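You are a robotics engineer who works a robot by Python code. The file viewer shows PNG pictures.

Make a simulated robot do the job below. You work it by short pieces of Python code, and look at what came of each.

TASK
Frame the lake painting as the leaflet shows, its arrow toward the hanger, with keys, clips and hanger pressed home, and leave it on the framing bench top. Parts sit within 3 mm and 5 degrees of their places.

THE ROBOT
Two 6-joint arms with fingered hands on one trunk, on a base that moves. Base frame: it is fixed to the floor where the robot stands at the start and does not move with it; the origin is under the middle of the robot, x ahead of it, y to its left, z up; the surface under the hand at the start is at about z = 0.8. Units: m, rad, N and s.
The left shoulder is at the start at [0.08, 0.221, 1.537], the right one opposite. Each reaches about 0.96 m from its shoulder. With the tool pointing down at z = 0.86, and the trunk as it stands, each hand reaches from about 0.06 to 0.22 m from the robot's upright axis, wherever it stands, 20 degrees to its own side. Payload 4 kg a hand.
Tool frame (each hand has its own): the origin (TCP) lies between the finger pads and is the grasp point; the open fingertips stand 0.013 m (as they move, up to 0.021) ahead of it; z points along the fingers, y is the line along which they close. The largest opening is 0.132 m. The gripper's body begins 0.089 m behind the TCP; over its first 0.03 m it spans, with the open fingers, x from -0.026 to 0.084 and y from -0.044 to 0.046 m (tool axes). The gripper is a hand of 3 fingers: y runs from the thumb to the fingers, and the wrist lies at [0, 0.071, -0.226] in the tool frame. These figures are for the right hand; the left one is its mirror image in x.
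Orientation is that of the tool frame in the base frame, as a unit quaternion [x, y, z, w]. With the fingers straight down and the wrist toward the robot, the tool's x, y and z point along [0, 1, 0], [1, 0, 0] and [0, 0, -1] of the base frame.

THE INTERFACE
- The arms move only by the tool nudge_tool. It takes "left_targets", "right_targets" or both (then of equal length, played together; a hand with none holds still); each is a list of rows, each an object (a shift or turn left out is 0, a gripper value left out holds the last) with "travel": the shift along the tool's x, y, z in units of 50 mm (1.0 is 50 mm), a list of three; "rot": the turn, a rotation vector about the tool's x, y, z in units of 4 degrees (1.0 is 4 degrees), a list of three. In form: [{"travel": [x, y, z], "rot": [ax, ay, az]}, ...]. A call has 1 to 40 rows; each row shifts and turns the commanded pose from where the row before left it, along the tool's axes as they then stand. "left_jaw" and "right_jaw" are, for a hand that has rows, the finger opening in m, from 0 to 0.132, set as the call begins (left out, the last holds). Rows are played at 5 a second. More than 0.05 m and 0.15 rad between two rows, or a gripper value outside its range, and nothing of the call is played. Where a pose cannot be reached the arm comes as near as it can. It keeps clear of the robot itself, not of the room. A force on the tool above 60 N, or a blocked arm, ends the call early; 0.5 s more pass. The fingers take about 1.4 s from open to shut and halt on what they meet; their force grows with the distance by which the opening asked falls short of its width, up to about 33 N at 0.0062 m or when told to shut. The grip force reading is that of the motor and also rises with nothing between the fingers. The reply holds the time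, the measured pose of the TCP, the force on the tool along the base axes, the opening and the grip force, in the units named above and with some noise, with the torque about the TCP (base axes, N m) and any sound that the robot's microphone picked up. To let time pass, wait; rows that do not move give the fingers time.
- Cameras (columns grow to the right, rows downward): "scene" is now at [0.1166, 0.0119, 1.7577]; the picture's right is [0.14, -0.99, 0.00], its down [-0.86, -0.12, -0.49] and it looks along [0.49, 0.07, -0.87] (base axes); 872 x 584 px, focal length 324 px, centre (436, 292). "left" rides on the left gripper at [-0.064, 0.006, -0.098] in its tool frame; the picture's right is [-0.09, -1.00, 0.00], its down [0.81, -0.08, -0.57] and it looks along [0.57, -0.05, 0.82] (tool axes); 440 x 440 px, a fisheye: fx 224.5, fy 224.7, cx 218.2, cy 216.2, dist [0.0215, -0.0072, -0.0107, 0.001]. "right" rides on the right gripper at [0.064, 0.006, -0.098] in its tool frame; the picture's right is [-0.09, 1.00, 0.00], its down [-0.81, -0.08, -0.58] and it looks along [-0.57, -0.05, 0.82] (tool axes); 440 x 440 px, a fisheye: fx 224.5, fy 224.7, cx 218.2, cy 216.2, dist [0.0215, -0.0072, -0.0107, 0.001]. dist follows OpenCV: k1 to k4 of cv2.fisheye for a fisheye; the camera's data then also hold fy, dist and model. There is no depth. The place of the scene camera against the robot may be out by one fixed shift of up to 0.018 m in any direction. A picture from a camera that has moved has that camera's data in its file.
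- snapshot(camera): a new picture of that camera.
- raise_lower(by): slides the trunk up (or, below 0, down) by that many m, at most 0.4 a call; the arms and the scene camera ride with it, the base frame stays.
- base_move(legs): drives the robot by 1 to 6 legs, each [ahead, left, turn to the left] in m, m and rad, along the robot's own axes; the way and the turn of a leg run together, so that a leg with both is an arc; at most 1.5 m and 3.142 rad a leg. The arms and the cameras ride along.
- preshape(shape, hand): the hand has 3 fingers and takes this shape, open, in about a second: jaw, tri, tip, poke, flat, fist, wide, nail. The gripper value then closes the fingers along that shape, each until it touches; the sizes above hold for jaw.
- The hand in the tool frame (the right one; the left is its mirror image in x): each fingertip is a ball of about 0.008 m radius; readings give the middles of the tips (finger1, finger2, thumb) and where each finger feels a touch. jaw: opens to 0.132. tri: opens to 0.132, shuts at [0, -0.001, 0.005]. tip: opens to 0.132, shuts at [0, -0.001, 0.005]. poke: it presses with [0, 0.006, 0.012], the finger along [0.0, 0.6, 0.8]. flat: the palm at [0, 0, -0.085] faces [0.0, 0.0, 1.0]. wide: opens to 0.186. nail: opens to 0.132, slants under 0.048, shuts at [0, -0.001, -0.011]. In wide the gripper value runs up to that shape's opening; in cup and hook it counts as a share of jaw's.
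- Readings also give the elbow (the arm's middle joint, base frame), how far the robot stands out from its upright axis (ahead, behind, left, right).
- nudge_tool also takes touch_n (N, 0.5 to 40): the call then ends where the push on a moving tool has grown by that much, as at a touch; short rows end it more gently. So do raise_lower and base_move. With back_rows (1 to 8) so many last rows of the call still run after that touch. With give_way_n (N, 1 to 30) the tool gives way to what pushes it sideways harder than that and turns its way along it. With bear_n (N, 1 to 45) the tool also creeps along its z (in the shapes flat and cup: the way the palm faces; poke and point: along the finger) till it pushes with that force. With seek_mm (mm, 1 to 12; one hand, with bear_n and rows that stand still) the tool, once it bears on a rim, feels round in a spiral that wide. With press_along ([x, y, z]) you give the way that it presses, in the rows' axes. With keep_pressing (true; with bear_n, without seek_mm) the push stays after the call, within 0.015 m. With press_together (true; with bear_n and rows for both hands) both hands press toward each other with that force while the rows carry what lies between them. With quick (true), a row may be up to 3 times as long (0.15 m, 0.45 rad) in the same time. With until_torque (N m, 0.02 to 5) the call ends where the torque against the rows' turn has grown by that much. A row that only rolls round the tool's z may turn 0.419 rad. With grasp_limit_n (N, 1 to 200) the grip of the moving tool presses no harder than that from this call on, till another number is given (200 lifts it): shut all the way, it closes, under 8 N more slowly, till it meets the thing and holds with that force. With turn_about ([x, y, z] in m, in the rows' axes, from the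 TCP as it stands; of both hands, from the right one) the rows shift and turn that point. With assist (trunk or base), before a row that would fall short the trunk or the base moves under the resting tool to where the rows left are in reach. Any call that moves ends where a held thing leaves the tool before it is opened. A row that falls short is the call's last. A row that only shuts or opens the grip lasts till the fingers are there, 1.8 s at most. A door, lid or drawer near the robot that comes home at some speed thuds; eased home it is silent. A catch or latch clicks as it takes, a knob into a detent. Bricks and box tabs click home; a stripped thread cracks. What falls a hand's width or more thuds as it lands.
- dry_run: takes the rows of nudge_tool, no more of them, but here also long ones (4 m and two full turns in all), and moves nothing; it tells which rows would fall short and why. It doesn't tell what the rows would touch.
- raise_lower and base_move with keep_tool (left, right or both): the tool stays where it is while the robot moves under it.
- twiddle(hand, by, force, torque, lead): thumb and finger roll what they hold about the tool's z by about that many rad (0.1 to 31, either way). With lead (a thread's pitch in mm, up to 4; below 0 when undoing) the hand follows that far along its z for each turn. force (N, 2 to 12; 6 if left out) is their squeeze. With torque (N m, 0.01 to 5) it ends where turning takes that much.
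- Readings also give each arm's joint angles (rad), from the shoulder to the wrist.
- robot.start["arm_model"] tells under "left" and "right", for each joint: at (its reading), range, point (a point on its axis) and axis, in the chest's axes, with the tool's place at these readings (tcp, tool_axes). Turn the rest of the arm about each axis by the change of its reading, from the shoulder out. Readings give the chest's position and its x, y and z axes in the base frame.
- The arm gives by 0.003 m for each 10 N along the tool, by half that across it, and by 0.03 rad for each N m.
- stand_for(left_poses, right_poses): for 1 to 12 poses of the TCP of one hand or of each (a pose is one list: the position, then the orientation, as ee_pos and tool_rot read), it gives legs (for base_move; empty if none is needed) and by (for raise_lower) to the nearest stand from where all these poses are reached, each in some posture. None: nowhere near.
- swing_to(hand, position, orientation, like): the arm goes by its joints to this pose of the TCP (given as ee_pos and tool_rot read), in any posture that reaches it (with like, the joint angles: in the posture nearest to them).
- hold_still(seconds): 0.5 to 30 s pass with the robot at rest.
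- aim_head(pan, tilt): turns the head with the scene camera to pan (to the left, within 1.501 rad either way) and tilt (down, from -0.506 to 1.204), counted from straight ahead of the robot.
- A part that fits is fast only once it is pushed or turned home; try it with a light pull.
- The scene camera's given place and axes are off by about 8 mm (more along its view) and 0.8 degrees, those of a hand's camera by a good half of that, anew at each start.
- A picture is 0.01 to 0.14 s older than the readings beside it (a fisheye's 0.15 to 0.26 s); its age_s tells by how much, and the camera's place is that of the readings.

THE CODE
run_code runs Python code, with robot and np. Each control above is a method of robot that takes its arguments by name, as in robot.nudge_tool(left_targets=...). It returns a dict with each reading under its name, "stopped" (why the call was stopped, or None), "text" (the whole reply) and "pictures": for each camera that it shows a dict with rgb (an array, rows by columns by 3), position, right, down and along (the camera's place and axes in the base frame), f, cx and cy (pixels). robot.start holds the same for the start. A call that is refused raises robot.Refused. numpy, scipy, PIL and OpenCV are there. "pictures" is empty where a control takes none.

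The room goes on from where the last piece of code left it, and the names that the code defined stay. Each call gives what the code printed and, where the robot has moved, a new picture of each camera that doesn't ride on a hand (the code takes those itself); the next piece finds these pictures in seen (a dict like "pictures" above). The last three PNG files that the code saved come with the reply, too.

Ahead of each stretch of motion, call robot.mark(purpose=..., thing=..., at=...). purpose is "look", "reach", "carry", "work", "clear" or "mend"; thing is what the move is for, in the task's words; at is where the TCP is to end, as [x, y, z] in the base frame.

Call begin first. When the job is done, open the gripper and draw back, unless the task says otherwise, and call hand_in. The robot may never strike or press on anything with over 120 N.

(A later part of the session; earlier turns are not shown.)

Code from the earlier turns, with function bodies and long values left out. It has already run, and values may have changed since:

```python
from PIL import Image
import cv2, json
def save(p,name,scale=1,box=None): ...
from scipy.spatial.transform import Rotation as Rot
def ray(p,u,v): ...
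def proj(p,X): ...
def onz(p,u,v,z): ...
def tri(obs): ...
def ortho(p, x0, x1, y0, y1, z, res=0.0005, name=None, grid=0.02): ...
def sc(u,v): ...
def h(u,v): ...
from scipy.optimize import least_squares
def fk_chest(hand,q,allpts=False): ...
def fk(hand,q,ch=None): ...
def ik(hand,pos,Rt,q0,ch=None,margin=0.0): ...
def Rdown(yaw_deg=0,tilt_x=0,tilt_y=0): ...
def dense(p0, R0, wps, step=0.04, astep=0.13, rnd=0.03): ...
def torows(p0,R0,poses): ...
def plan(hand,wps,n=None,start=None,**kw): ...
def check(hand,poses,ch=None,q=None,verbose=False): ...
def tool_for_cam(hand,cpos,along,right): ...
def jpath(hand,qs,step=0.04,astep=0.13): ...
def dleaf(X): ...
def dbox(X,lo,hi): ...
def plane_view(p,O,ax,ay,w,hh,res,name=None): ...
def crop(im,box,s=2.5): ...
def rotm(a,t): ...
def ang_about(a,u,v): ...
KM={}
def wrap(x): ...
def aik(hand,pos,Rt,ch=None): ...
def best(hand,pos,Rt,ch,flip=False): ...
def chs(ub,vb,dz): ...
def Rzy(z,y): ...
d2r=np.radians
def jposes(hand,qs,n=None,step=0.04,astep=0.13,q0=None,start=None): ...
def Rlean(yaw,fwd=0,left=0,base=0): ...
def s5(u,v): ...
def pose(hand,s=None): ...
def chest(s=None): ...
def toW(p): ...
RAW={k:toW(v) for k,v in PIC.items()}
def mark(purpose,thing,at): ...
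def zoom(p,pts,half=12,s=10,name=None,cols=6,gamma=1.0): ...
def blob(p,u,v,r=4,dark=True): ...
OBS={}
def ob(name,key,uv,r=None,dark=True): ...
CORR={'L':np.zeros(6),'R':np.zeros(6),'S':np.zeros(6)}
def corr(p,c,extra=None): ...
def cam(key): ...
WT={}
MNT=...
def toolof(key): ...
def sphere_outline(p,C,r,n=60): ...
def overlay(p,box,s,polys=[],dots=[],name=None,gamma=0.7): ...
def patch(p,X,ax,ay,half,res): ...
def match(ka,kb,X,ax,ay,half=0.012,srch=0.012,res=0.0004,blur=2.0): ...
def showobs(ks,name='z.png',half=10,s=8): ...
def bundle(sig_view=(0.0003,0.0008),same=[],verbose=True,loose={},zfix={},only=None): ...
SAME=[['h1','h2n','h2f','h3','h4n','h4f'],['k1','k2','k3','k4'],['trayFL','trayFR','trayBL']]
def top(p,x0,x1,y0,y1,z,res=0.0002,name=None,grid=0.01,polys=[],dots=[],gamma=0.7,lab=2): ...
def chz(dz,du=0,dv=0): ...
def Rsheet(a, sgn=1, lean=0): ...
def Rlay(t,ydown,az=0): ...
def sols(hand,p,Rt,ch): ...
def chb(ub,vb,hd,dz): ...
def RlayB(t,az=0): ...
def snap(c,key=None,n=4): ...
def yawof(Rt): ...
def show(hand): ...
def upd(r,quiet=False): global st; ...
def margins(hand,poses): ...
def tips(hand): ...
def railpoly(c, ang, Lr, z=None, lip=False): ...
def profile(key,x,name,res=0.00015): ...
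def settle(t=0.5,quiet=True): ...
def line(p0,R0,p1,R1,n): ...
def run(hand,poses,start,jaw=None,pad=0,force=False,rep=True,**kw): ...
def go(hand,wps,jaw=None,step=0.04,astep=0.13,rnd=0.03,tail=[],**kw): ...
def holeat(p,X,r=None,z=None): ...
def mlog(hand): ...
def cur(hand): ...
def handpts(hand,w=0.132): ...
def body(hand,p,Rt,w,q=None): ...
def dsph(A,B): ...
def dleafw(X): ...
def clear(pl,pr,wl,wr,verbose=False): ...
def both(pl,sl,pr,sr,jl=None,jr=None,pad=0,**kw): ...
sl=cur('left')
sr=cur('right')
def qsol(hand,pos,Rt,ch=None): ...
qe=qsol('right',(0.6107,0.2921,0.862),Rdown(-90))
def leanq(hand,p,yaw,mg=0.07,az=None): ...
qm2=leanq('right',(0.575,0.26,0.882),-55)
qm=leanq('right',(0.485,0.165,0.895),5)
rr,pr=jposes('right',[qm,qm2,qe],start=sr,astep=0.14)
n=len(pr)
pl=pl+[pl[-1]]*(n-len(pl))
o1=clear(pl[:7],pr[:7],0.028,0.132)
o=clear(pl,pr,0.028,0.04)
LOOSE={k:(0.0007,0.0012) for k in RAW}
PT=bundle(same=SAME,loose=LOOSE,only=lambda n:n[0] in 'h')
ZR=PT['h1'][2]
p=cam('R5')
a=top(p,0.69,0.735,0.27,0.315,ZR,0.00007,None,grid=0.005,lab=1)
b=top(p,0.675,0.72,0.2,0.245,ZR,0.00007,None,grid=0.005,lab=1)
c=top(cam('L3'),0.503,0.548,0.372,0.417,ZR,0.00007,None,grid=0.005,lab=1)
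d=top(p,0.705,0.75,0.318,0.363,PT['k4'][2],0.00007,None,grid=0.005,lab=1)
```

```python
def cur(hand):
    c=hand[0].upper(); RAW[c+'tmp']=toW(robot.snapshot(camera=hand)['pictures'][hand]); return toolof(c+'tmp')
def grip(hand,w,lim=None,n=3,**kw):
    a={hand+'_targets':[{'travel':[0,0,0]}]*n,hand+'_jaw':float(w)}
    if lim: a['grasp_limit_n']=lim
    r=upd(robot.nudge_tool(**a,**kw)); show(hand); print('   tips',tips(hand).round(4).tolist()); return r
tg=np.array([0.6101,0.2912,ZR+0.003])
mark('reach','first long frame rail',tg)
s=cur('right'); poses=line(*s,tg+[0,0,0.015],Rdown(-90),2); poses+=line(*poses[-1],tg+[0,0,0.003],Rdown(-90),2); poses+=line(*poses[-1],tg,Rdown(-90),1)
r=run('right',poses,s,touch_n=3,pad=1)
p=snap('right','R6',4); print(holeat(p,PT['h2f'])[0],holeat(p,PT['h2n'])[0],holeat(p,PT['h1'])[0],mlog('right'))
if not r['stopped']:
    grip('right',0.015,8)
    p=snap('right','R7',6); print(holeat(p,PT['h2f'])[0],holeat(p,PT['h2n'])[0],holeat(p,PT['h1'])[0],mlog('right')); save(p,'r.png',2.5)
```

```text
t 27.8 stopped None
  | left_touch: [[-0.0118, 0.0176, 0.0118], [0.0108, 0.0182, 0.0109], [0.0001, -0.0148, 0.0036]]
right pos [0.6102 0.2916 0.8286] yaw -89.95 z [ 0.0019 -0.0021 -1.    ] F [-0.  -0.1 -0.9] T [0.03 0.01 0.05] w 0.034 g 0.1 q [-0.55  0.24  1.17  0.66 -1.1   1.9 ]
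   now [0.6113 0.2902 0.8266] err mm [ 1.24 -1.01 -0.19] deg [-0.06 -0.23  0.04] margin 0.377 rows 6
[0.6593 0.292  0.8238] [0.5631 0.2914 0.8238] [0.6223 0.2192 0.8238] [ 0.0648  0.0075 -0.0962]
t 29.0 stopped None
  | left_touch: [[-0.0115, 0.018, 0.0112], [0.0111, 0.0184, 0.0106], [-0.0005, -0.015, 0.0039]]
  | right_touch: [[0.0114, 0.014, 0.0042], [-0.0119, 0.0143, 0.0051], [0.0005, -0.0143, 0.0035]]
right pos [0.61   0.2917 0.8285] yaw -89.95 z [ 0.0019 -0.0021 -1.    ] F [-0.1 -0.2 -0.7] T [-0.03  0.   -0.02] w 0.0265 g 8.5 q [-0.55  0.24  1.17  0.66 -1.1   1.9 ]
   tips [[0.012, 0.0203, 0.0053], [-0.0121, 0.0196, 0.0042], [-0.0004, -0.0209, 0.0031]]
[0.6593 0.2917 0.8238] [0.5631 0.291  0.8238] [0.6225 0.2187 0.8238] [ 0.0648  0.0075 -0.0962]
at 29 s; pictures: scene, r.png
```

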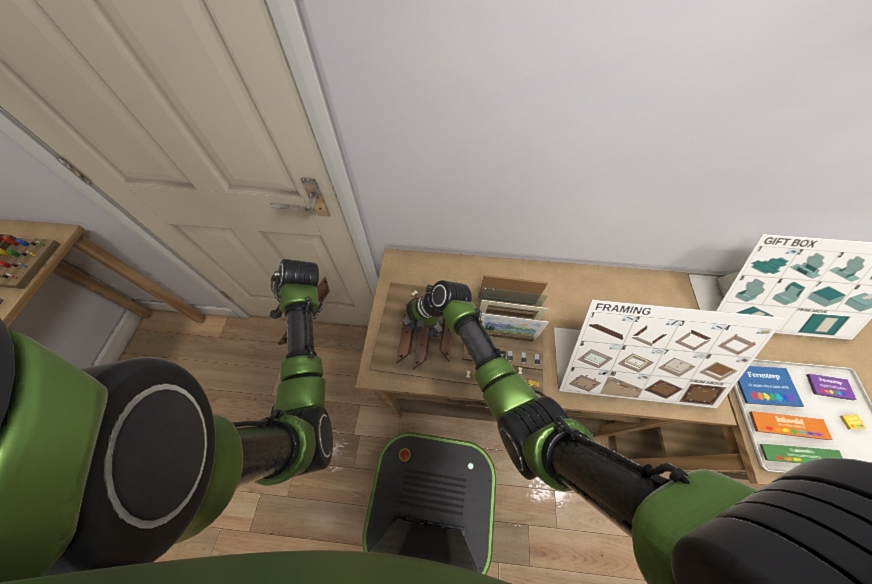

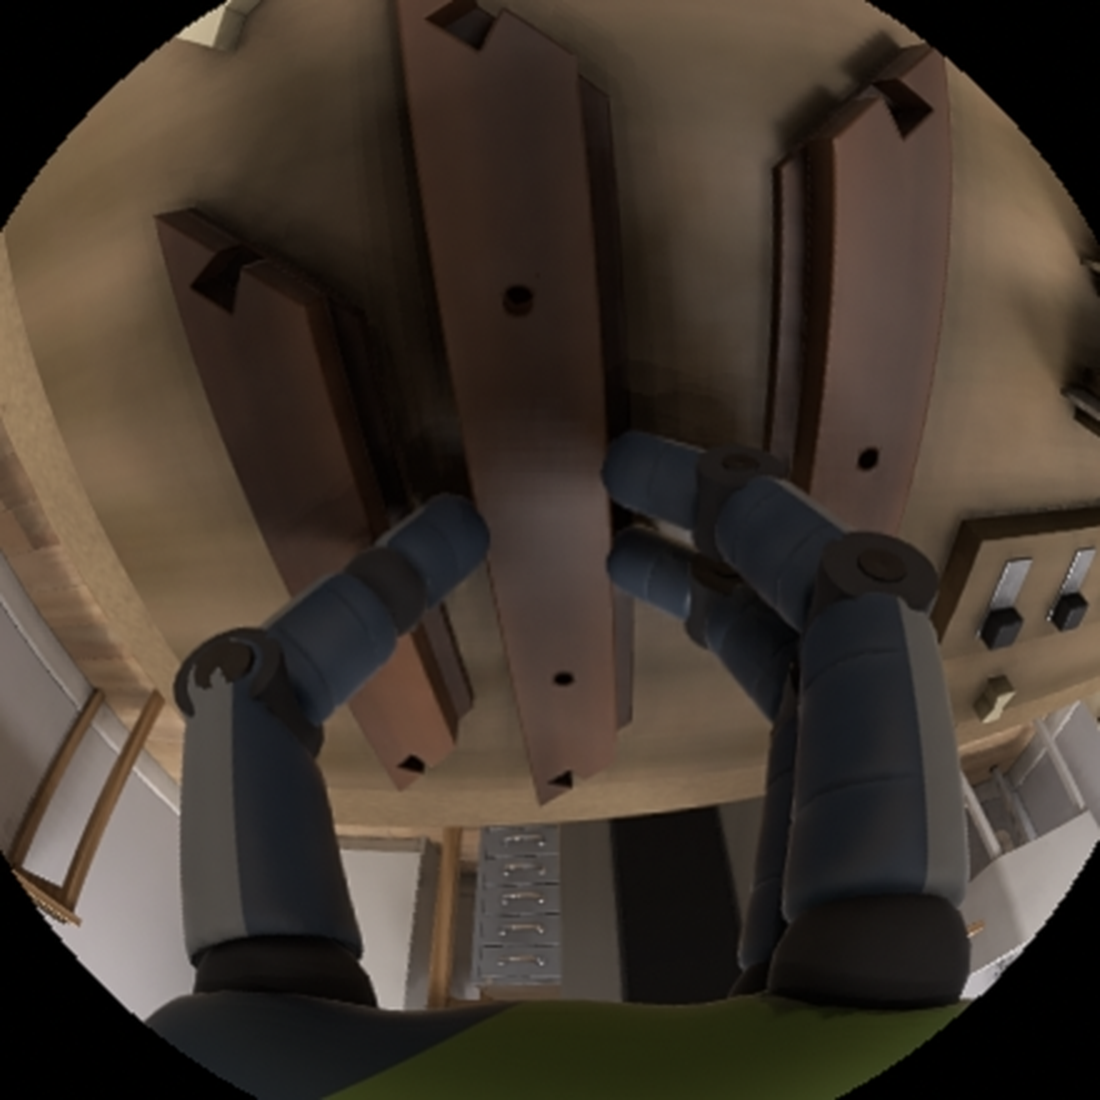

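```python
EST={'left':cur('left'),'right':(np.array([0.6104,0.2909,0.8268]),cur('right')[1])}
def fuse(hand):
    a,Ra=cur(hand); b,Rb=pose(hand); return (a+b)/2,Rot.from_matrix([Ra,Rb]).mean().as_matrix()
def run(hand,poses,start=None,jaw=None,pad=0,force=False,**kw):
    start=start or EST[hand]
    m,j=margins(hand,poses)
    if (m<0 or j>0.8) and not force: raise RuntimeError('margin %s jump %s'%(m,j))
    rows=torows(*start,poses)+[{'travel':[0,0,0]}]*pad
    a={hand+'_targets':rows}
    if jaw is not None: a[hand+'_jaw']=float(jaw)
    r=robot.nudge_tool(**a,**kw); upd(r,True)
    print('t',r['time'],'stopped',r['stopped'],'rows',len(rows),'margin',m)
    for ln in r['text'].split('\n'):
        if 'joints allow' in ln or ln.startswith(('time','trunk travel','robot x','stands out','chest','head pan')): continue
        if ln.startswith(('left_','right_')) and not ln.startswith(hand+'_touch'): continue
        print('  |',ln)
    show(hand); p,Rt=fuse(hand)
    print('   fused',p,'err mm',((p-poses[-1][0])*1e3).round(1),'deg',np.degrees(Rot.from_matrix(Rt@poses[-1][1].T).as_rotvec()).round(2))
    if r['stopped'] or 'bear_n' in kw or np.linalg.norm(p-poses[-1][0])>0.004: EST[hand]=(p,Rt)
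    else:
        w=min(0.7,np.linalg.norm(poses[-1][0]-start[0])/0.15)
        EST[hand]=(poses[-1][0]*(1-w)+p*w,Rt)
    return r
def path(hand,wps,tail=[],step=0.04,astep=0.13,rnd=0.03):
    poses=plan(hand,wps,step=step,astep=astep,rnd=rnd,start=EST[hand])[1] if wps else []
    for p1,R1,n in tail: poses+=line(*(poses[-1] if poses else EST[hand]),np.array(p1,float),R1,n)
    return poses
U0=0.480; VC=0.311; LL=0.2375; LS=0.1875
zg=0.8268; R0_=Rdown(0)
mark('carry','first long frame rail',(U0+0.014,VC,zg))
s=EST['right']
poses=path('right',[(s[0]+[0,0,0.03],s[1]),((0.54,0.305,0.858),Rdown(-45)),((U0+0.014-0.014,VC,0.853),R0_)],rnd=0.01,step=0.02)
print(np.array([p for p,_ in poses])[:5]); clear([EST['left']]*len(poses),poses,0.028,0.028)
r=run('right',poses,pad=2)
p=snap('right','R8',6); save(p,'r.png',2.5)
```

```text
[[0.6104 0.2909 0.8462]
 [0.6053 0.2919 0.8569]
 [0.594  0.2942 0.8571]
 [0.5826 0.2965 0.8573]
 [0.5713 0.2987 0.8575]]
clear: arms 0.101 sheetsL 0.379 sheetsR 0.079 leaflet 0.241 lowL 0.870 lowR 0.833
t 32.6 stopped None rows 16 margin 0.046
  | right_touch: [[0.0111, 0.014, 0.005], [-0.012, 0.0144, 0.0045], [-0.0002, -0.0148, 0.0047]]
right pos [0.4818 0.3102 0.8556] yaw -0.03 z [-0.0113  0.0007 -0.9999] F [ 0.1 -0.   0.1] T [0.01 0.02 0.  ] w 0.0265 g 7.7 q [-0.78  0.26  1.23  0.52 -1.97  0.86]
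   fused [0.4807 0.3107 0.8546] err mm [ 0.7 -0.3  1.6] deg [ 0.09  0.63 -0.11]
at 33 s; pictures: scene, r.png
```

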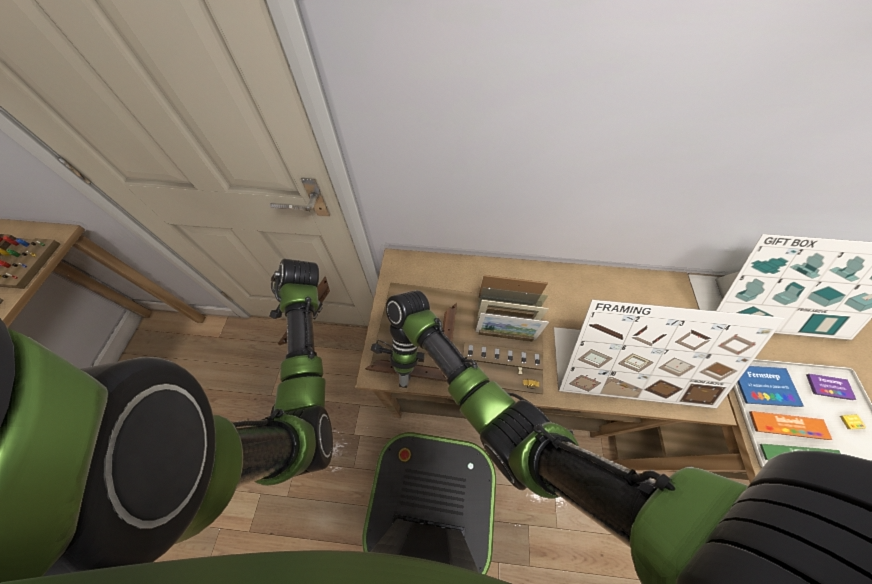

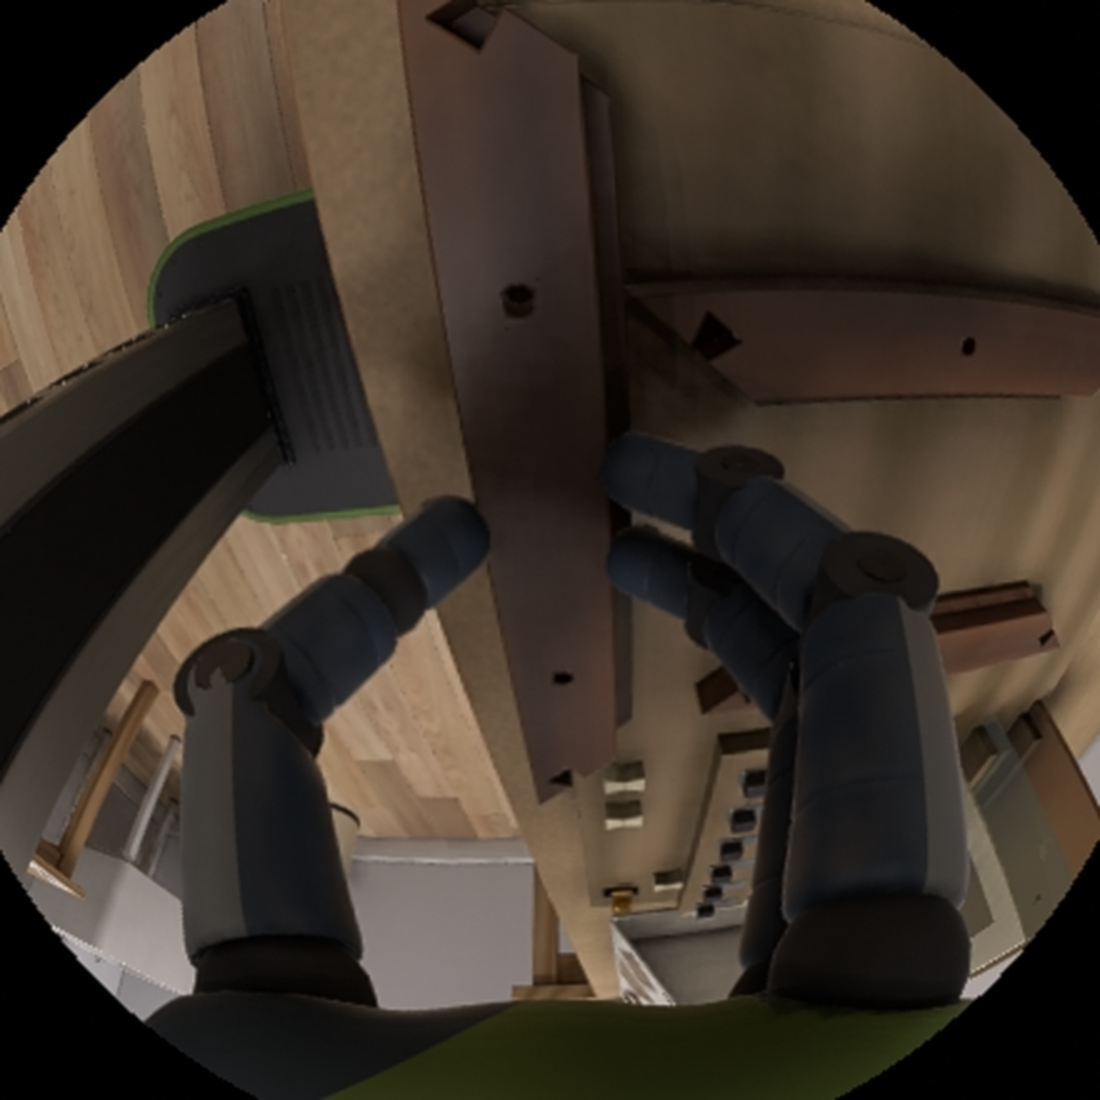

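```python
poses=path('right',[],[((U0,VC,zg+0.008),R0_,2),((U0+0.001,VC,zg+0.002),R0_,1),((U0+0.014,VC,zg+0.0018),R0_,4),((U0+0.014,VC,zg-0.0003),R0_,2)])
r=run('right',poses,pad=2,touch_n=8)
p=snap('right','R9',6); save(p,'r.png',2.5)
top(p,0.45,0.62,0.18,0.44,ZR,0.00022,'a.png',polys=[railpoly((U0+0.014,VC),180,LL)]);
```

```text
t 35.4 stopped None rows 11 margin 0.069
  | right_touch: [[0.0112, 0.0127, 0.0057], [-0.0125, 0.0136, 0.0048], [-0.0003, -0.0158, 0.0041]]
right pos [0.4932 0.3103 0.8289] yaw 0.29 z [ 0.0028 -0.0002 -1.    ] F [-0.4  0.3 -0.2] T [-0.02  0.02  0.  ] w 0.0252 g 8.2 q [-0.76  0.3   1.09  0.48 -1.89  0.79]
   fused [0.4931 0.3108 0.8281] err mm [-0.9 -0.2  1.6] deg [ 0.02 -0.22  0.3 ]
at 35 s; pictures: scene, r.png, a.png
```

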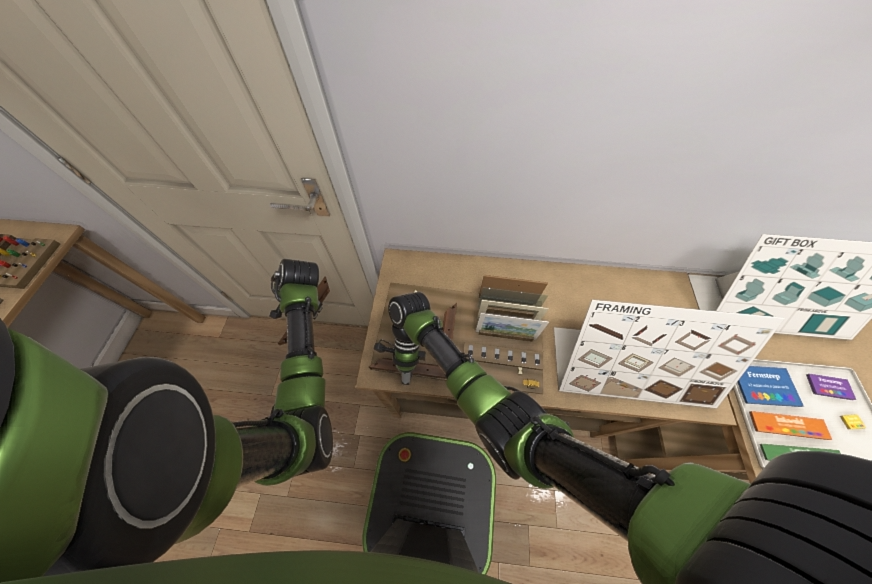

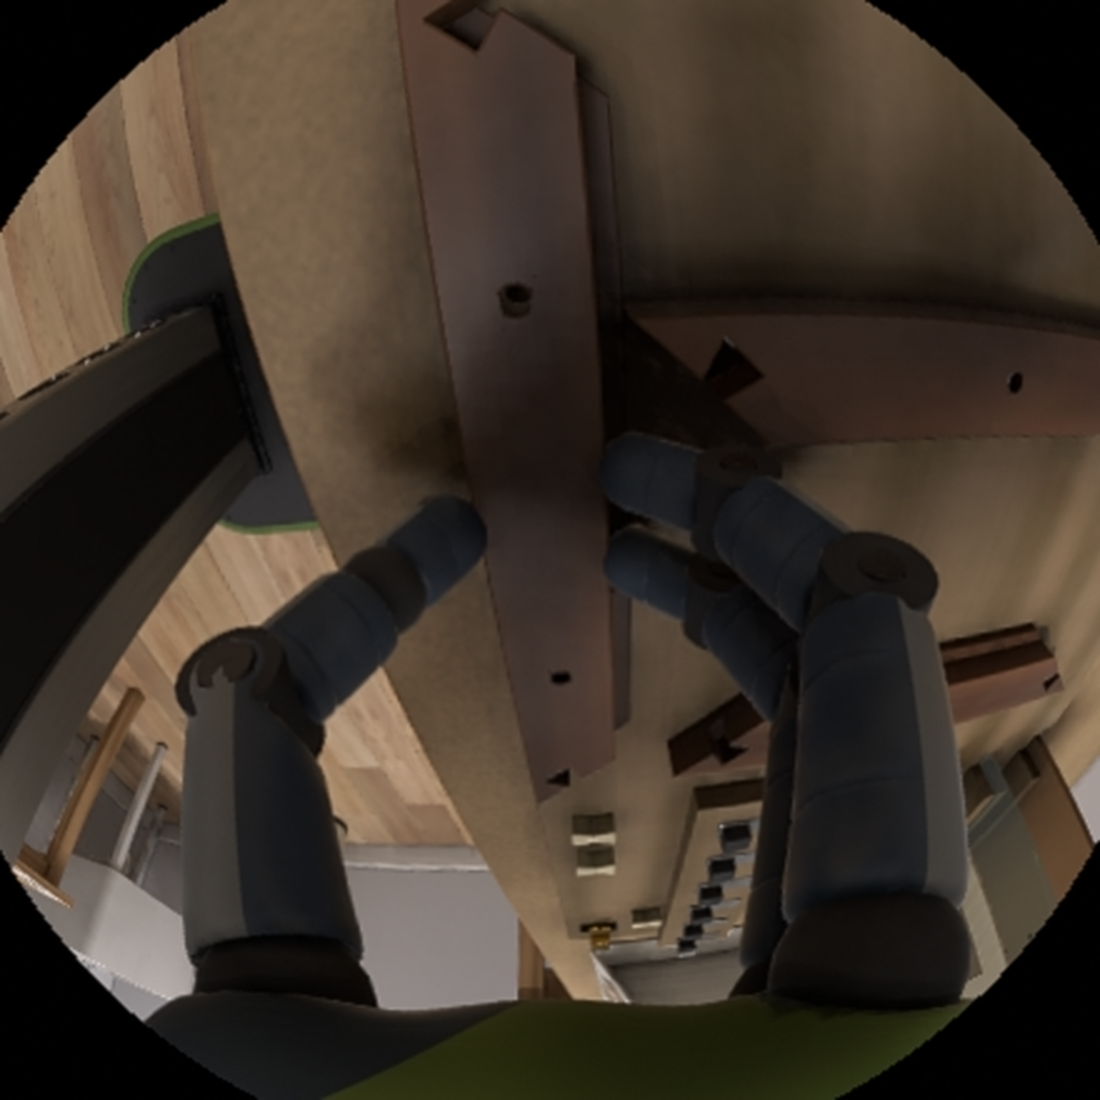

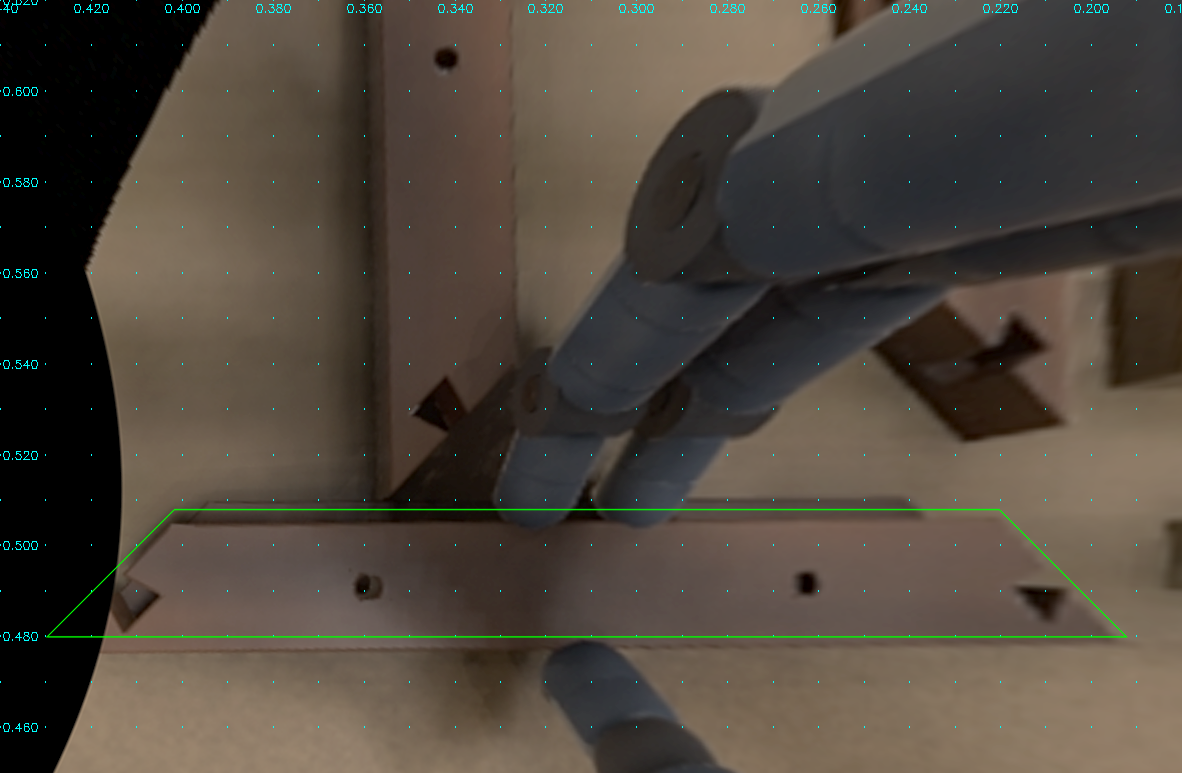

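```python
mark('clear','first long frame rail',(0.4931,0.3108,0.86))
grip('right',0.034,n=2)
tgh=np.array([0.600,0.341,0.866])
mark('reach','left short frame rail',tgh)
s=EST['right']
poses=path('right',[(s[0]+[0,0,0.026],s[1]),(tgh,Rdown(-89))],rnd=0.008,step=0.02,astep=0.14)
clear([EST['left']]*len(poses),poses,0.028,0.034)
r=run('right',poses,pad=2)
p=snap('right','R10',6); save(p,'r.png',2.5)
top(p,0.46,0.74,0.18,0.44,ZR,0.00025,'a.png');
```

```text
t 36.6 stopped None
  | left_touch: [[-0.0116, 0.0184, 0.0109], [0.0104, 0.018, 0.0111], [0.0002, -0.0152, 0.0047]]
right pos [0.4931 0.3102 0.8287] yaw 0.29 z [ 0.0028 -0.0002 -1.    ] F [ 0.7 -0.4 -0.9] T [0.01 0.02 0.02] w 0.0331 g 0.0 q [-0.76  0.3   1.09  0.48 -1.89  0.79]
   tips [[0.0117, 0.0237, 0.0056], [-0.013, 0.0244, 0.0049], [0.0, -0.0259, 0.004]]
clear: arms 0.103 sheetsL 0.379 sheetsR 0.121 leaflet 0.267 lowL 0.870 lowR 0.833
t 39.9 stopped None rows 15 margin 0.069
right pos [0.5998 0.3405 0.8693] yaw -89.26 z [ 0.0001  0.002  -1.    ] F [-0.2  0.2 -0.7] T [ 0.01 -0.   -0.01] w 0.0333 g 0.0 q [-0.65  0.28  1.24  0.61 -1.13  2.04]
   fused [0.6003 0.3403 0.8678] err mm [ 0.3 -0.7  1.8] deg [ 0.13 -0.03 -0.28]
at 40 s; pictures: scene, r.png, a.png
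```

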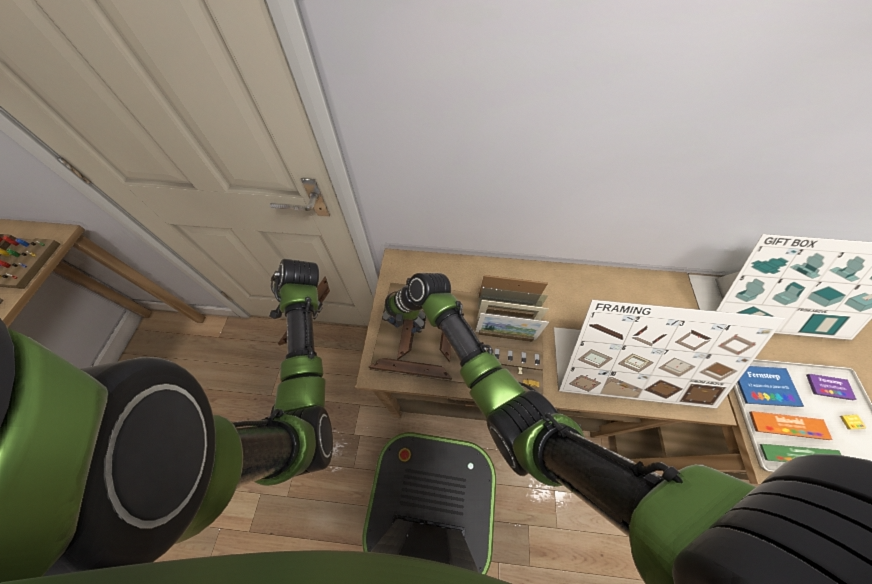

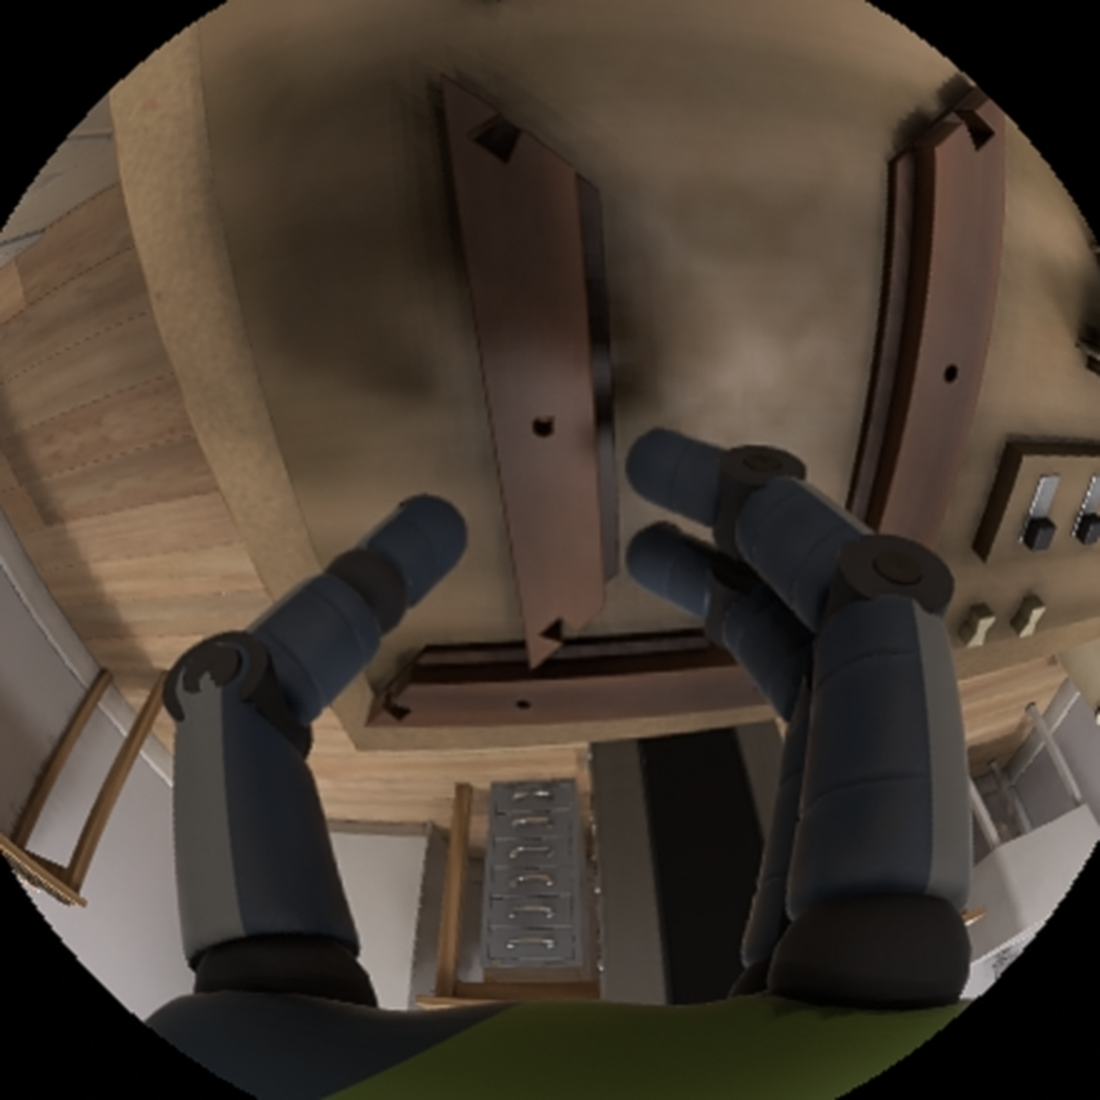

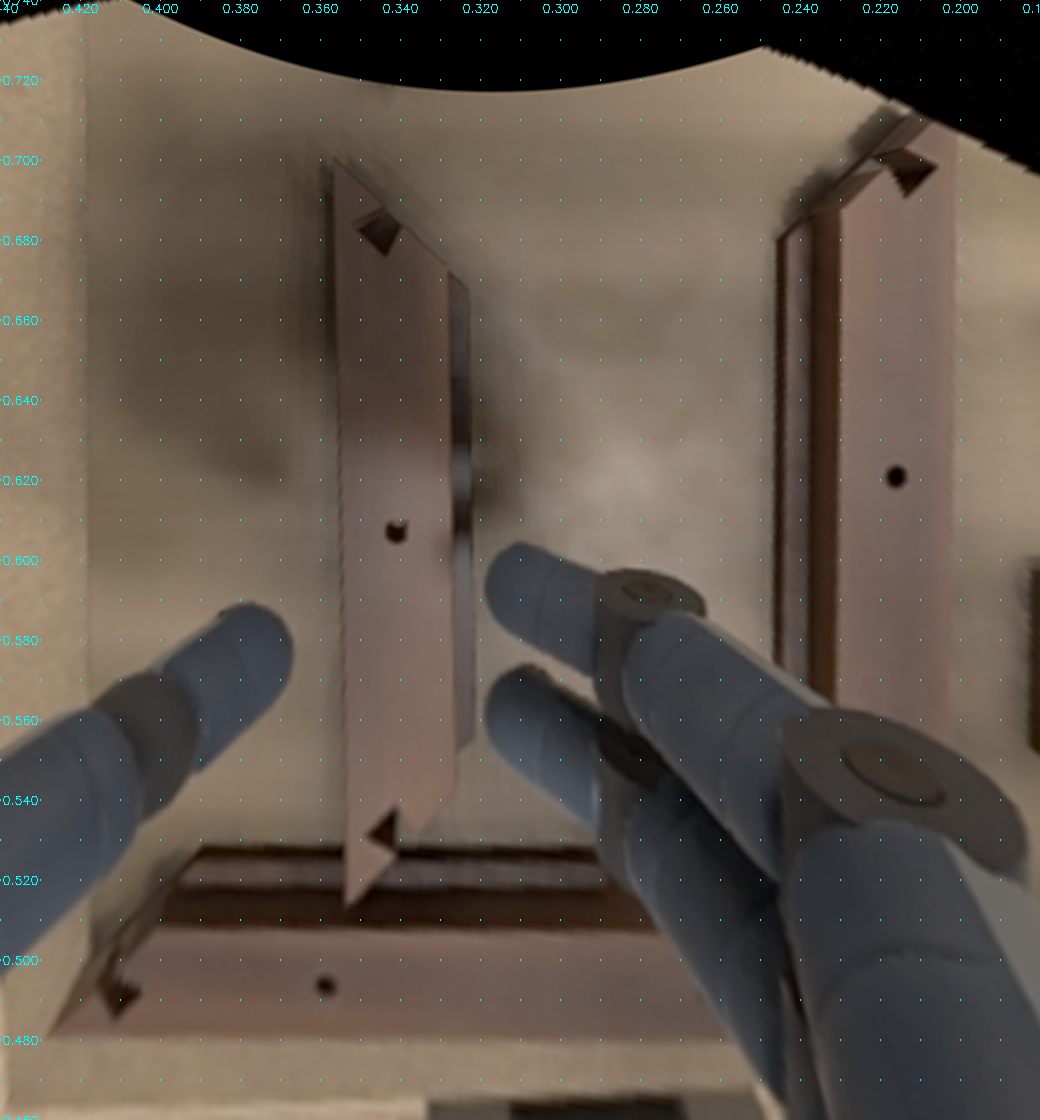

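```python
from scipy.ndimage import map_coordinates
GEO=dict(LL=0.2375,LS=0.1875,W=0.028,sm=0.021,w0=0.0067,w1=0.0115,sd=0.009,hs=0.04825,hr=0.0022)
def railsegs(long,g=None,mitres=(1,1)):
    g=g or GEO; L_=g['LL'] if long else g['LS']; W=g['W']/2; segs=[]   # frame: x = outward, y = along
    segs.append(('outer',(W,-L_/2+0.003),(W,L_/2-0.003))); segs.append(('inner',(-W,-L_/2+2*W+0.002),(-W,L_/2-2*W-0.002)))
    for sgn,mi in zip((-1,1),mitres):
        tip=np.array([W,sgn*L_/2]); m=np.array([-1,-sgn])/np.sqrt(2); n=np.array([1,-sgn])/np.sqrt(2)
        c=tip+m*g['sm']; a0=c-m*g['w0']/2; b0=c+m*g['w0']/2; a1=c+n*g['sd']-m*g['w1']/2; b1=c+n*g['sd']+m*g['w1']/2
        if mi: segs+=[('mitre',tip+m*0.003,a0-m*0.001),('mitre',b0+m*0.001,tip+m*(2*W*np.sqrt(2)-0.002))]
        for P_,Q_ in((a0,a1),(a1,b1),(b1,b0)):
            d=(Q_-P_)/np.linalg.norm(Q_-P_); segs.append(('sock%d'%sgn,P_+d*0.0015,Q_-d*0.0015))
    for y in((-g['hs'],g['hs']) if long else (0,)):
        t=np.linspace(0,2*np.pi,9); C=np.c_[np.cos(t),np.sin(t)]*g['hr']/np.cos(np.pi/8)+[0,y]
        segs+=[('hole',C[i],C[i+1]) for i in range(8)]
    return segs
def sample(segs,ds=0.0025):
    Pn,Tn,Kn=[],[],[]
    for k,a,b in segs:
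        a=np.array(a,float); b=np.array(b,float); l=np.linalg.norm(b-a); n=max(1,int(round(l/(ds if k in('outer','inner','line') else ds*0.6))))
        for i in range(n):
            P_=a+(b-a)*(i+0.5)/n; Pn.append(np.r_[P_,0] if len(P_)==2 else P_); d=(b-a)/l; Tn.append(np.r_[d,0] if len(d)==2 else d); Kn.append(k)
    return np.array(Pn),np.array(Tn),np.array(Kn)
def place(Pn,x,vec=False):  # x = u,v,z,yaw(rad),roll,pitch
    Rm=Rot.from_euler('xyz',[x[4],x[5],x[3]]).as_matrix()
    return Pn@Rm.T+(0 if vec else np.array(x[:3]))
def handmask(p,grow=3):
    im=cv2.GaussianBlur(p['rgb'].astype(np.float32),(0,0),1.2); m=(im[...,2]>0.97*im[...,0])&(im.mean(2)>14)
    m=cv2.morphologyEx(m.astype(np.uint8),cv2.MORPH_OPEN,np.ones((7,7),np.uint8)); m=cv2.dilate(m,np.ones((2*grow+1,2*grow+1),np.uint8))>0
    Y,X=np.mgrid[:440,:440]; return m|(np.hypot(X-219.5,Y-219.5)>246)|(X<2)|(Y<2)|(X>437)|(Y>437)
def edges(p,X,Tv,mask,rng=3.0,lum=None):
    uv=proj(p,X); t=proj(p,X+Tv*0.0005)-uv; t/=np.linalg.norm(t,axis=1)[:,None]; nrm=np.c_[-t[:,1],t[:,0]]
    s=np.arange(-rng-1,rng+1.01,0.25); pts=uv[:,None,None,:]+s[None,:,None,None]*nrm[:,None,None,:]+np.array([-0.8,0,0.8])[None,None,:,None]*t[:,None,None,:]
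    img=p['rgb'].astype(np.float32)
    prof=np.stack([map_coordinates(img[...,c],[pts[...,1],pts[...,0]],order=3,mode='nearest').mean(2) for c in range(3)],-1)
    G=np.linalg.norm(prof[:,4:]-prof[:,:-4],axis=2); sc=s[2:-2]
    Gw=G*np.exp(-0.5*(sc/(rng*1.0))**2); Gw[:,:2]=0; Gw[:,-2:]=0
    pk=(G[:,1:-1]>=G[:,:-2])&(G[:,1:-1]>=G[:,2:]); Gw[:,1:-1]*=pk
    i=Gw.argmax(1); i=np.clip(i,1,G.shape[1]-2); r=np.arange(len(i)); a,b,c=G[r,i-1],G[r,i],G[r,i+1]
    off=sc[i]+0.25*0.5*(a-c)/np.minimum(a-2*b+c,-1e-6)
    ui=np.clip(np.round(uv).astype(int),0,439); ok=(~mask[ui[:,1],ui[:,0]])&(uv.min(1)>2)&(uv.max(1)<437)&(b>7)&(Gw.max(1)>0)
    return uv+off[:,None]*nrm,nrm,b,ok
def fit(views,objs,camsig=(0.0009,0.004),rngs=(6,4,2.5,1.5,1.5),name=None,verbose=True,box=None,masks=None,scale=2.6):
    # objs: name -> dict(segs, x (6), sig (6; 0 = fixed), views=optional)
    views=[views] if isinstance(views,str) else views; nv=len(views); ns=list(objs)
    Sm={n:sample(objs[n]['segs']) for n in ns}; sig=np.array([objs[n]['sig'] for n in ns],float); x0=np.array([objs[n]['x'] for n in ns],float); free=sig>0
    M={k:(handmask(cam(k)) if masks is None else masks[k]) for k in views}; base={k:cam(k) for k in views}
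    z=np.zeros(6*nv+free.sum()); cs=np.r_[[camsig[0]]*3,[camsig[1]]*3]
    def unpack(z):
        X=x0.copy(); X[free]+=z[6*nv:]; return [corr(base[k],np.zeros(6),z[6*i:6*i+6]) for i,k in enumerate(views)],X
    for rng in rngs:
        cams,X=unpack(z); E=[]
        for i,k in enumerate(views):
            for j,n in enumerate(ns):
                if k not in objs[n].get('views',views): continue
                Pn,Tn,Kn=Sm[n]; q,nr,g,ok=edges(cams[i],place(Pn,X[j]),place(Tn,X[j],True),M[k],rng)
                if rng>3: ok&=(Kn!='hole')
                w=np.clip(g/20,0.3,1.3)/0.45
                E.append((i,j,Pn[ok],q[ok],nr[ok],w[ok],Kn[ok]))
        def f(z):
            cams,X=unpack(z); res=[(((proj(cams[i],place(Pn,X[j]))-q)*nr).sum(1)*w) for i,j,Pn,q,nr,w,K in E if len(Pn)]
            r=np.concatenate(res); r=np.sign(r)*np.sqrt(2*1.2**2*np.log1p(0.5*(r/1.2)**2)+1e-18)
            return np.r_[r*0.6,(z[:6*nv].reshape(-1,6)/cs).ravel(),z[6*nv:]/sig[free]]
        sol=least_squares(f,z,x_scale=1e-3,max_nfev=25,diff_step=None); z=sol.x
    cams,X=unpack(z); sd=np.sqrt(np.diag(np.linalg.inv(sol.jac.T@sol.jac)))
    if verbose:
        for i,k in enumerate(views): print(' cam',k,'d mm',(z[6*i:6*i+3]*1e3).round(2),'deg',np.degrees(z[6*i+3:6*i+6]).round(2))
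        for j,n in enumerate(ns):
            rs=np.concatenate([((proj(cams[i],place(Pn,X[jj]))-q)*nr).sum(1) if len(Pn) else np.zeros(0) for i,jj,Pn,q,nr,w,K in E if jj==j] or [np.zeros(0)])
            print(' ',n,X[j,:3].round(5),'yaw %.2f'%np.degrees(X[j,3]),('roll %.2f pitch %.2f'%tuple(np.degrees(X[j,4:])) if free[j,4:].any() else ''),'n',len(rs),'mad %.2f'%(np.median(np.abs(rs)) if len(rs) else -1))
    if name:
        ims=[]
        for i,k in enumerate(views):
            ims.append(overlay(cams[i],box or(0,0,440,440),scale,polys=[proj(cams[i],place(np.array([np.r_[a,0][:3]+(np.r_[b,0][:3]-np.r_[a,0][:3])*t for t in list(np.linspace(0,1,12))+list(np.linspace(1,0,12))]),X[j])) for j,n in enumerate(ns) if k in objs[n].get('views',views) for _,a,b in objs[n]['segs']],dots=[q for ii,j,Pn,q,nr,w,K in E if ii==i and len(q)]))
        Image.fromarray(np.hstack(ims)).save(name)
    return {n:X[j] for j,n in enumerate(ns)},{k:cams[i] for i,k in enumerate(views)},E
def toolfrom(p,c):
    # true tool pose from a located (corrected) camera
    Rn=np.array([p['right'],p['down'],p['along']]).T; Rc=Rn@Rot.from_rotvec(CORR[c][3:]).as_matrix().T; pos=p['position']-Rc@CORR[c][:3]
    Rt=Rc@MNT[c][1].T; return pos-Rt@MNT[c][0],Rt
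FREE=[0.005,0.005,0,0.05,0,0]; TIGHT=[0.0002,0.0002,0,0.001,0,0]
def rail(long,u,v,ang,sig=FREE,z=None,mitres=(1,1),**k): return dict(segs=railsegs(long,mitres=mitres),x=[u,v,ZR if z is None else z,d2r(ang),0,0],sig=sig,**k)
X,C,E=fit(['R5','L2'],dict(R1=rail(0,0.6215,0.2197,-90),R2=rail(1,0.6102,0.2921,90),R3=rail(0,0.5969,0.344,91.5),R4=rail(1,0.6242,0.3953,90,views=['L2'])),name='a.png',scale=2)
def resid(X,C,E,views,ns):
    for i,j,Pn,q,nr,w,K in E:
        if not len(Pn): continue
        Q=np.array([onz(C[views[i]],*a,X[ns[j]][2]) for a in q]); Lq=(Q-X[ns[j]][:3])@Rot.from_euler('z',X[ns[j]][3]).as_matrix(); d=(Lq-Pn)*1e3
        print(views[i],ns[j],{k:np.median(d[K==k,:2],0).round(2).tolist() for k in('outer','inner')if (K==k).any()},'mitre',[np.median(d[(K=='mitre')&(np.sign(Pn[:,1])==s),1]).round(2) for s in(-1,1) if ((K=='mitre')&(np.sign(Pn[:,1])==s)).any()])
resid(X,C,E,['R5','L2'],list(X))
```

```text
cam R5 d mm [ 0.3  -0.06  0.08] deg [0.19 0.23 0.05]
 cam L2 d mm [-0.2   0.03  2.05] deg [-0.    0.37 -0.06]
  R1 [0.6207 0.2198 0.8238] yaw -89.93  n 284 mad 0.14
  R2 [0.6095 0.2923 0.8238] yaw 90.24  n 468 mad 0.33
  R3 [0.5963 0.3442 0.8238] yaw 91.74  n 335 mad 0.18
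  R4 [0.6231 0.3958 0.8238] yaw 89.93  n 217 mad 0.18
R5 R1 {'outer': [0.12, -0.0], 'inner': [-0.03, -0.0]} mitre [np.float64(-0.04)]
R5 R2 {'outer': [-0.45, -0.02], 'inner': [0.45, -0.0]} mitre [np.float64(-0.26), np.float64(-0.02)]
R5 R3 {'outer': [0.07, 0.01], 'inner': [-0.01, -0.0]} mitre [np.float64(0.18), np.float64(0.01)]
L2 R1 {'outer': [0.25, 0.05], 'inner': [-0.06, -0.0]} mitre [np.float64(-0.04), np.float64(0.17)]
L2 R2 {'outer': [-0.05, 0.0], 'inner': [0.33, 0.0]} mitre [np.float64(-0.17), np.float64(0.69)]
L2 R3 {'outer': [-0.2, 0.0], 'inner': [0.02, -0.0]} mitre [np.float64(-0.22), np.float64(-0.21)]
L2 R4 {'outer': [-0.26, 0.01], 'inner': [0.19, -0.01]} mitre [np.float64(-0.53), np.float64(0.08)]
at 40 s; pictures: a.png
```

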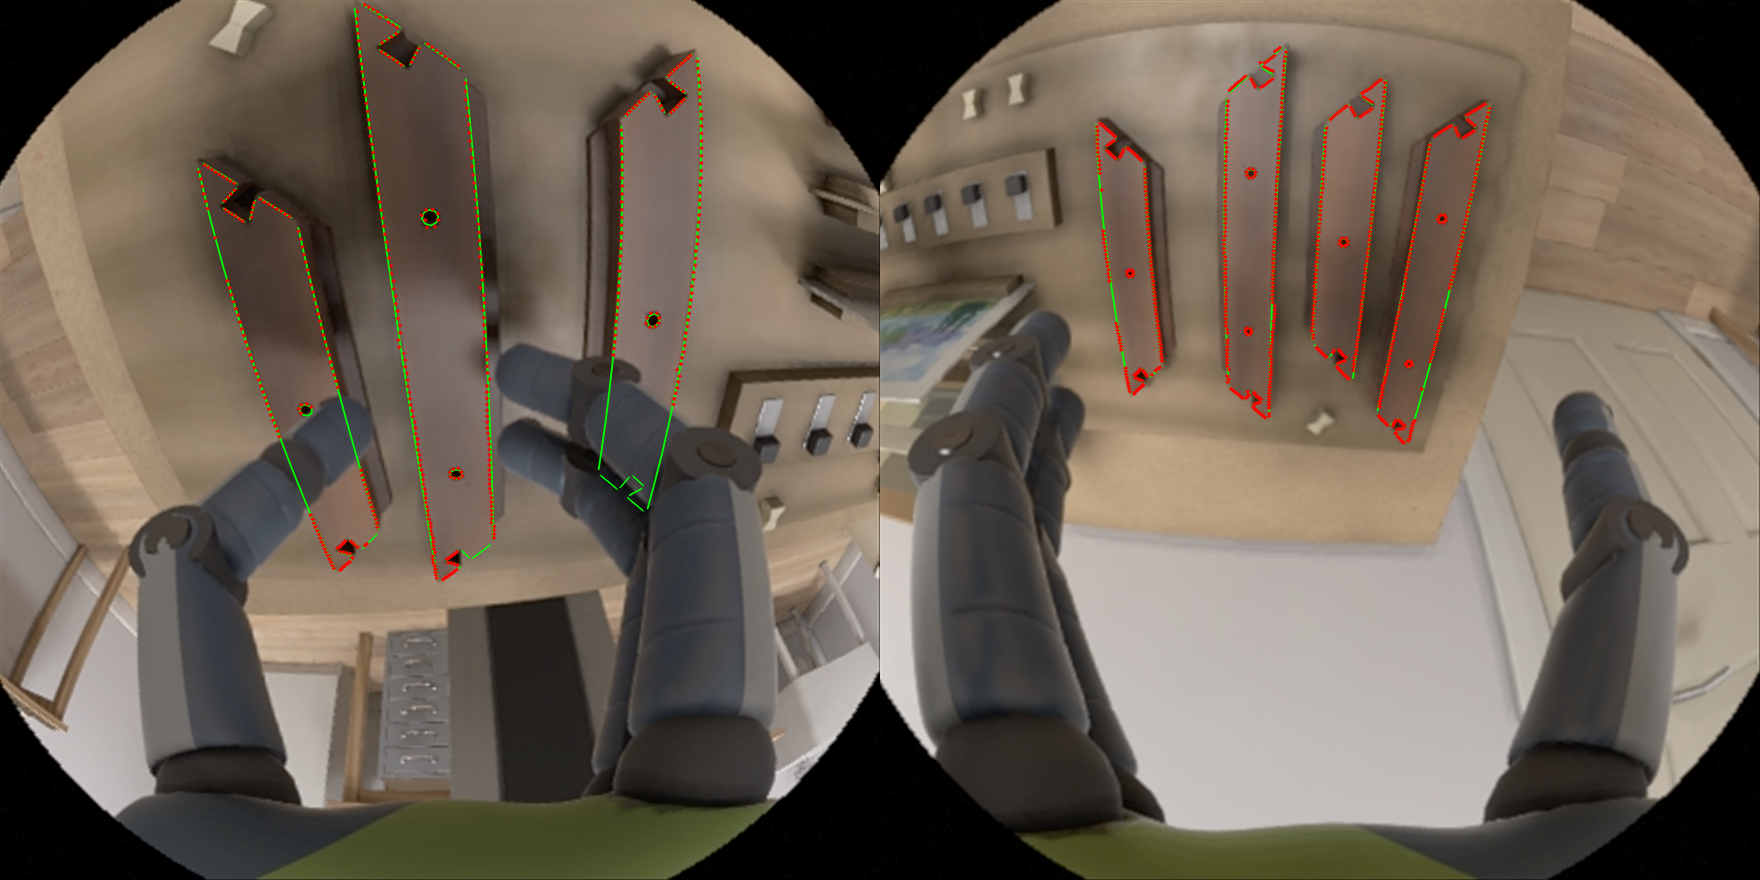

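```python
MAP={'R1':X['R1']}
def known(long,x,sig=TIGHT,**k): return rail(long,x[0],x[1],np.degrees(x[3]),sig,**k)
X,C,E=fit(['R10'],dict(R1=known(0,MAP['R1'],[0.0005,0.0005,0,0.002,0,0]),R2=rail(1,0.4925,0.311,180.3),R3=rail(0,0.607,0.3425,91)),name='a.png',rngs=(9,6,4,2.5,1.5,1.5))
tp,Rt=toolfrom(C['R10'],'R'); print(tp,yawof(Rt),Rt[:,2],EST['right'][0],pose('right')[0])
X2,C2,E=fit(['R10','R9'],dict(R1=known(0,MAP['R1'],[0.0005,0.0005,0,0.002,0,0]),R2=known(1,X['R2'],FREE),R3=known(0,X['R3'],FREE)),name='b.png',scale=2)
```

```text
cam R10 d mm [-0.01  0.99 -1.03] deg [0.49 0.44 0.26]
  R1 [0.6207 0.2195 0.8238] yaw -90.01  n 137 mad 0.09
  R2 [0.4924 0.3118 0.8238] yaw 180.52  n 156 mad 0.14
  R3 [0.6062 0.3431 0.8238] yaw 91.22  n 192 mad 0.42
[0.5999 0.3415 0.8659] -89.04195215643485 [-0.0066  0.0109 -0.9999] [0.6002 0.3405 0.8673] [0.5998 0.3405 0.8693]
 cam R10 d mm [ 0.57  0.33 -1.7 ] deg [0.5  0.79 0.2 ]
 cam R9 d mm [ 0.85  1.27 -0.82] deg [-0.39  0.32 -0.12]
  R1 [0.6203 0.2194 0.8238] yaw -89.86  n 264 mad 0.16
  R2 [0.4914 0.3114 0.8238] yaw 180.32  n 359 mad 0.16
  R3 [0.6059 0.3424 0.8238] yaw 91.19  n 316 mad 0.38
at 40 s; pictures: a.png, b.png
```

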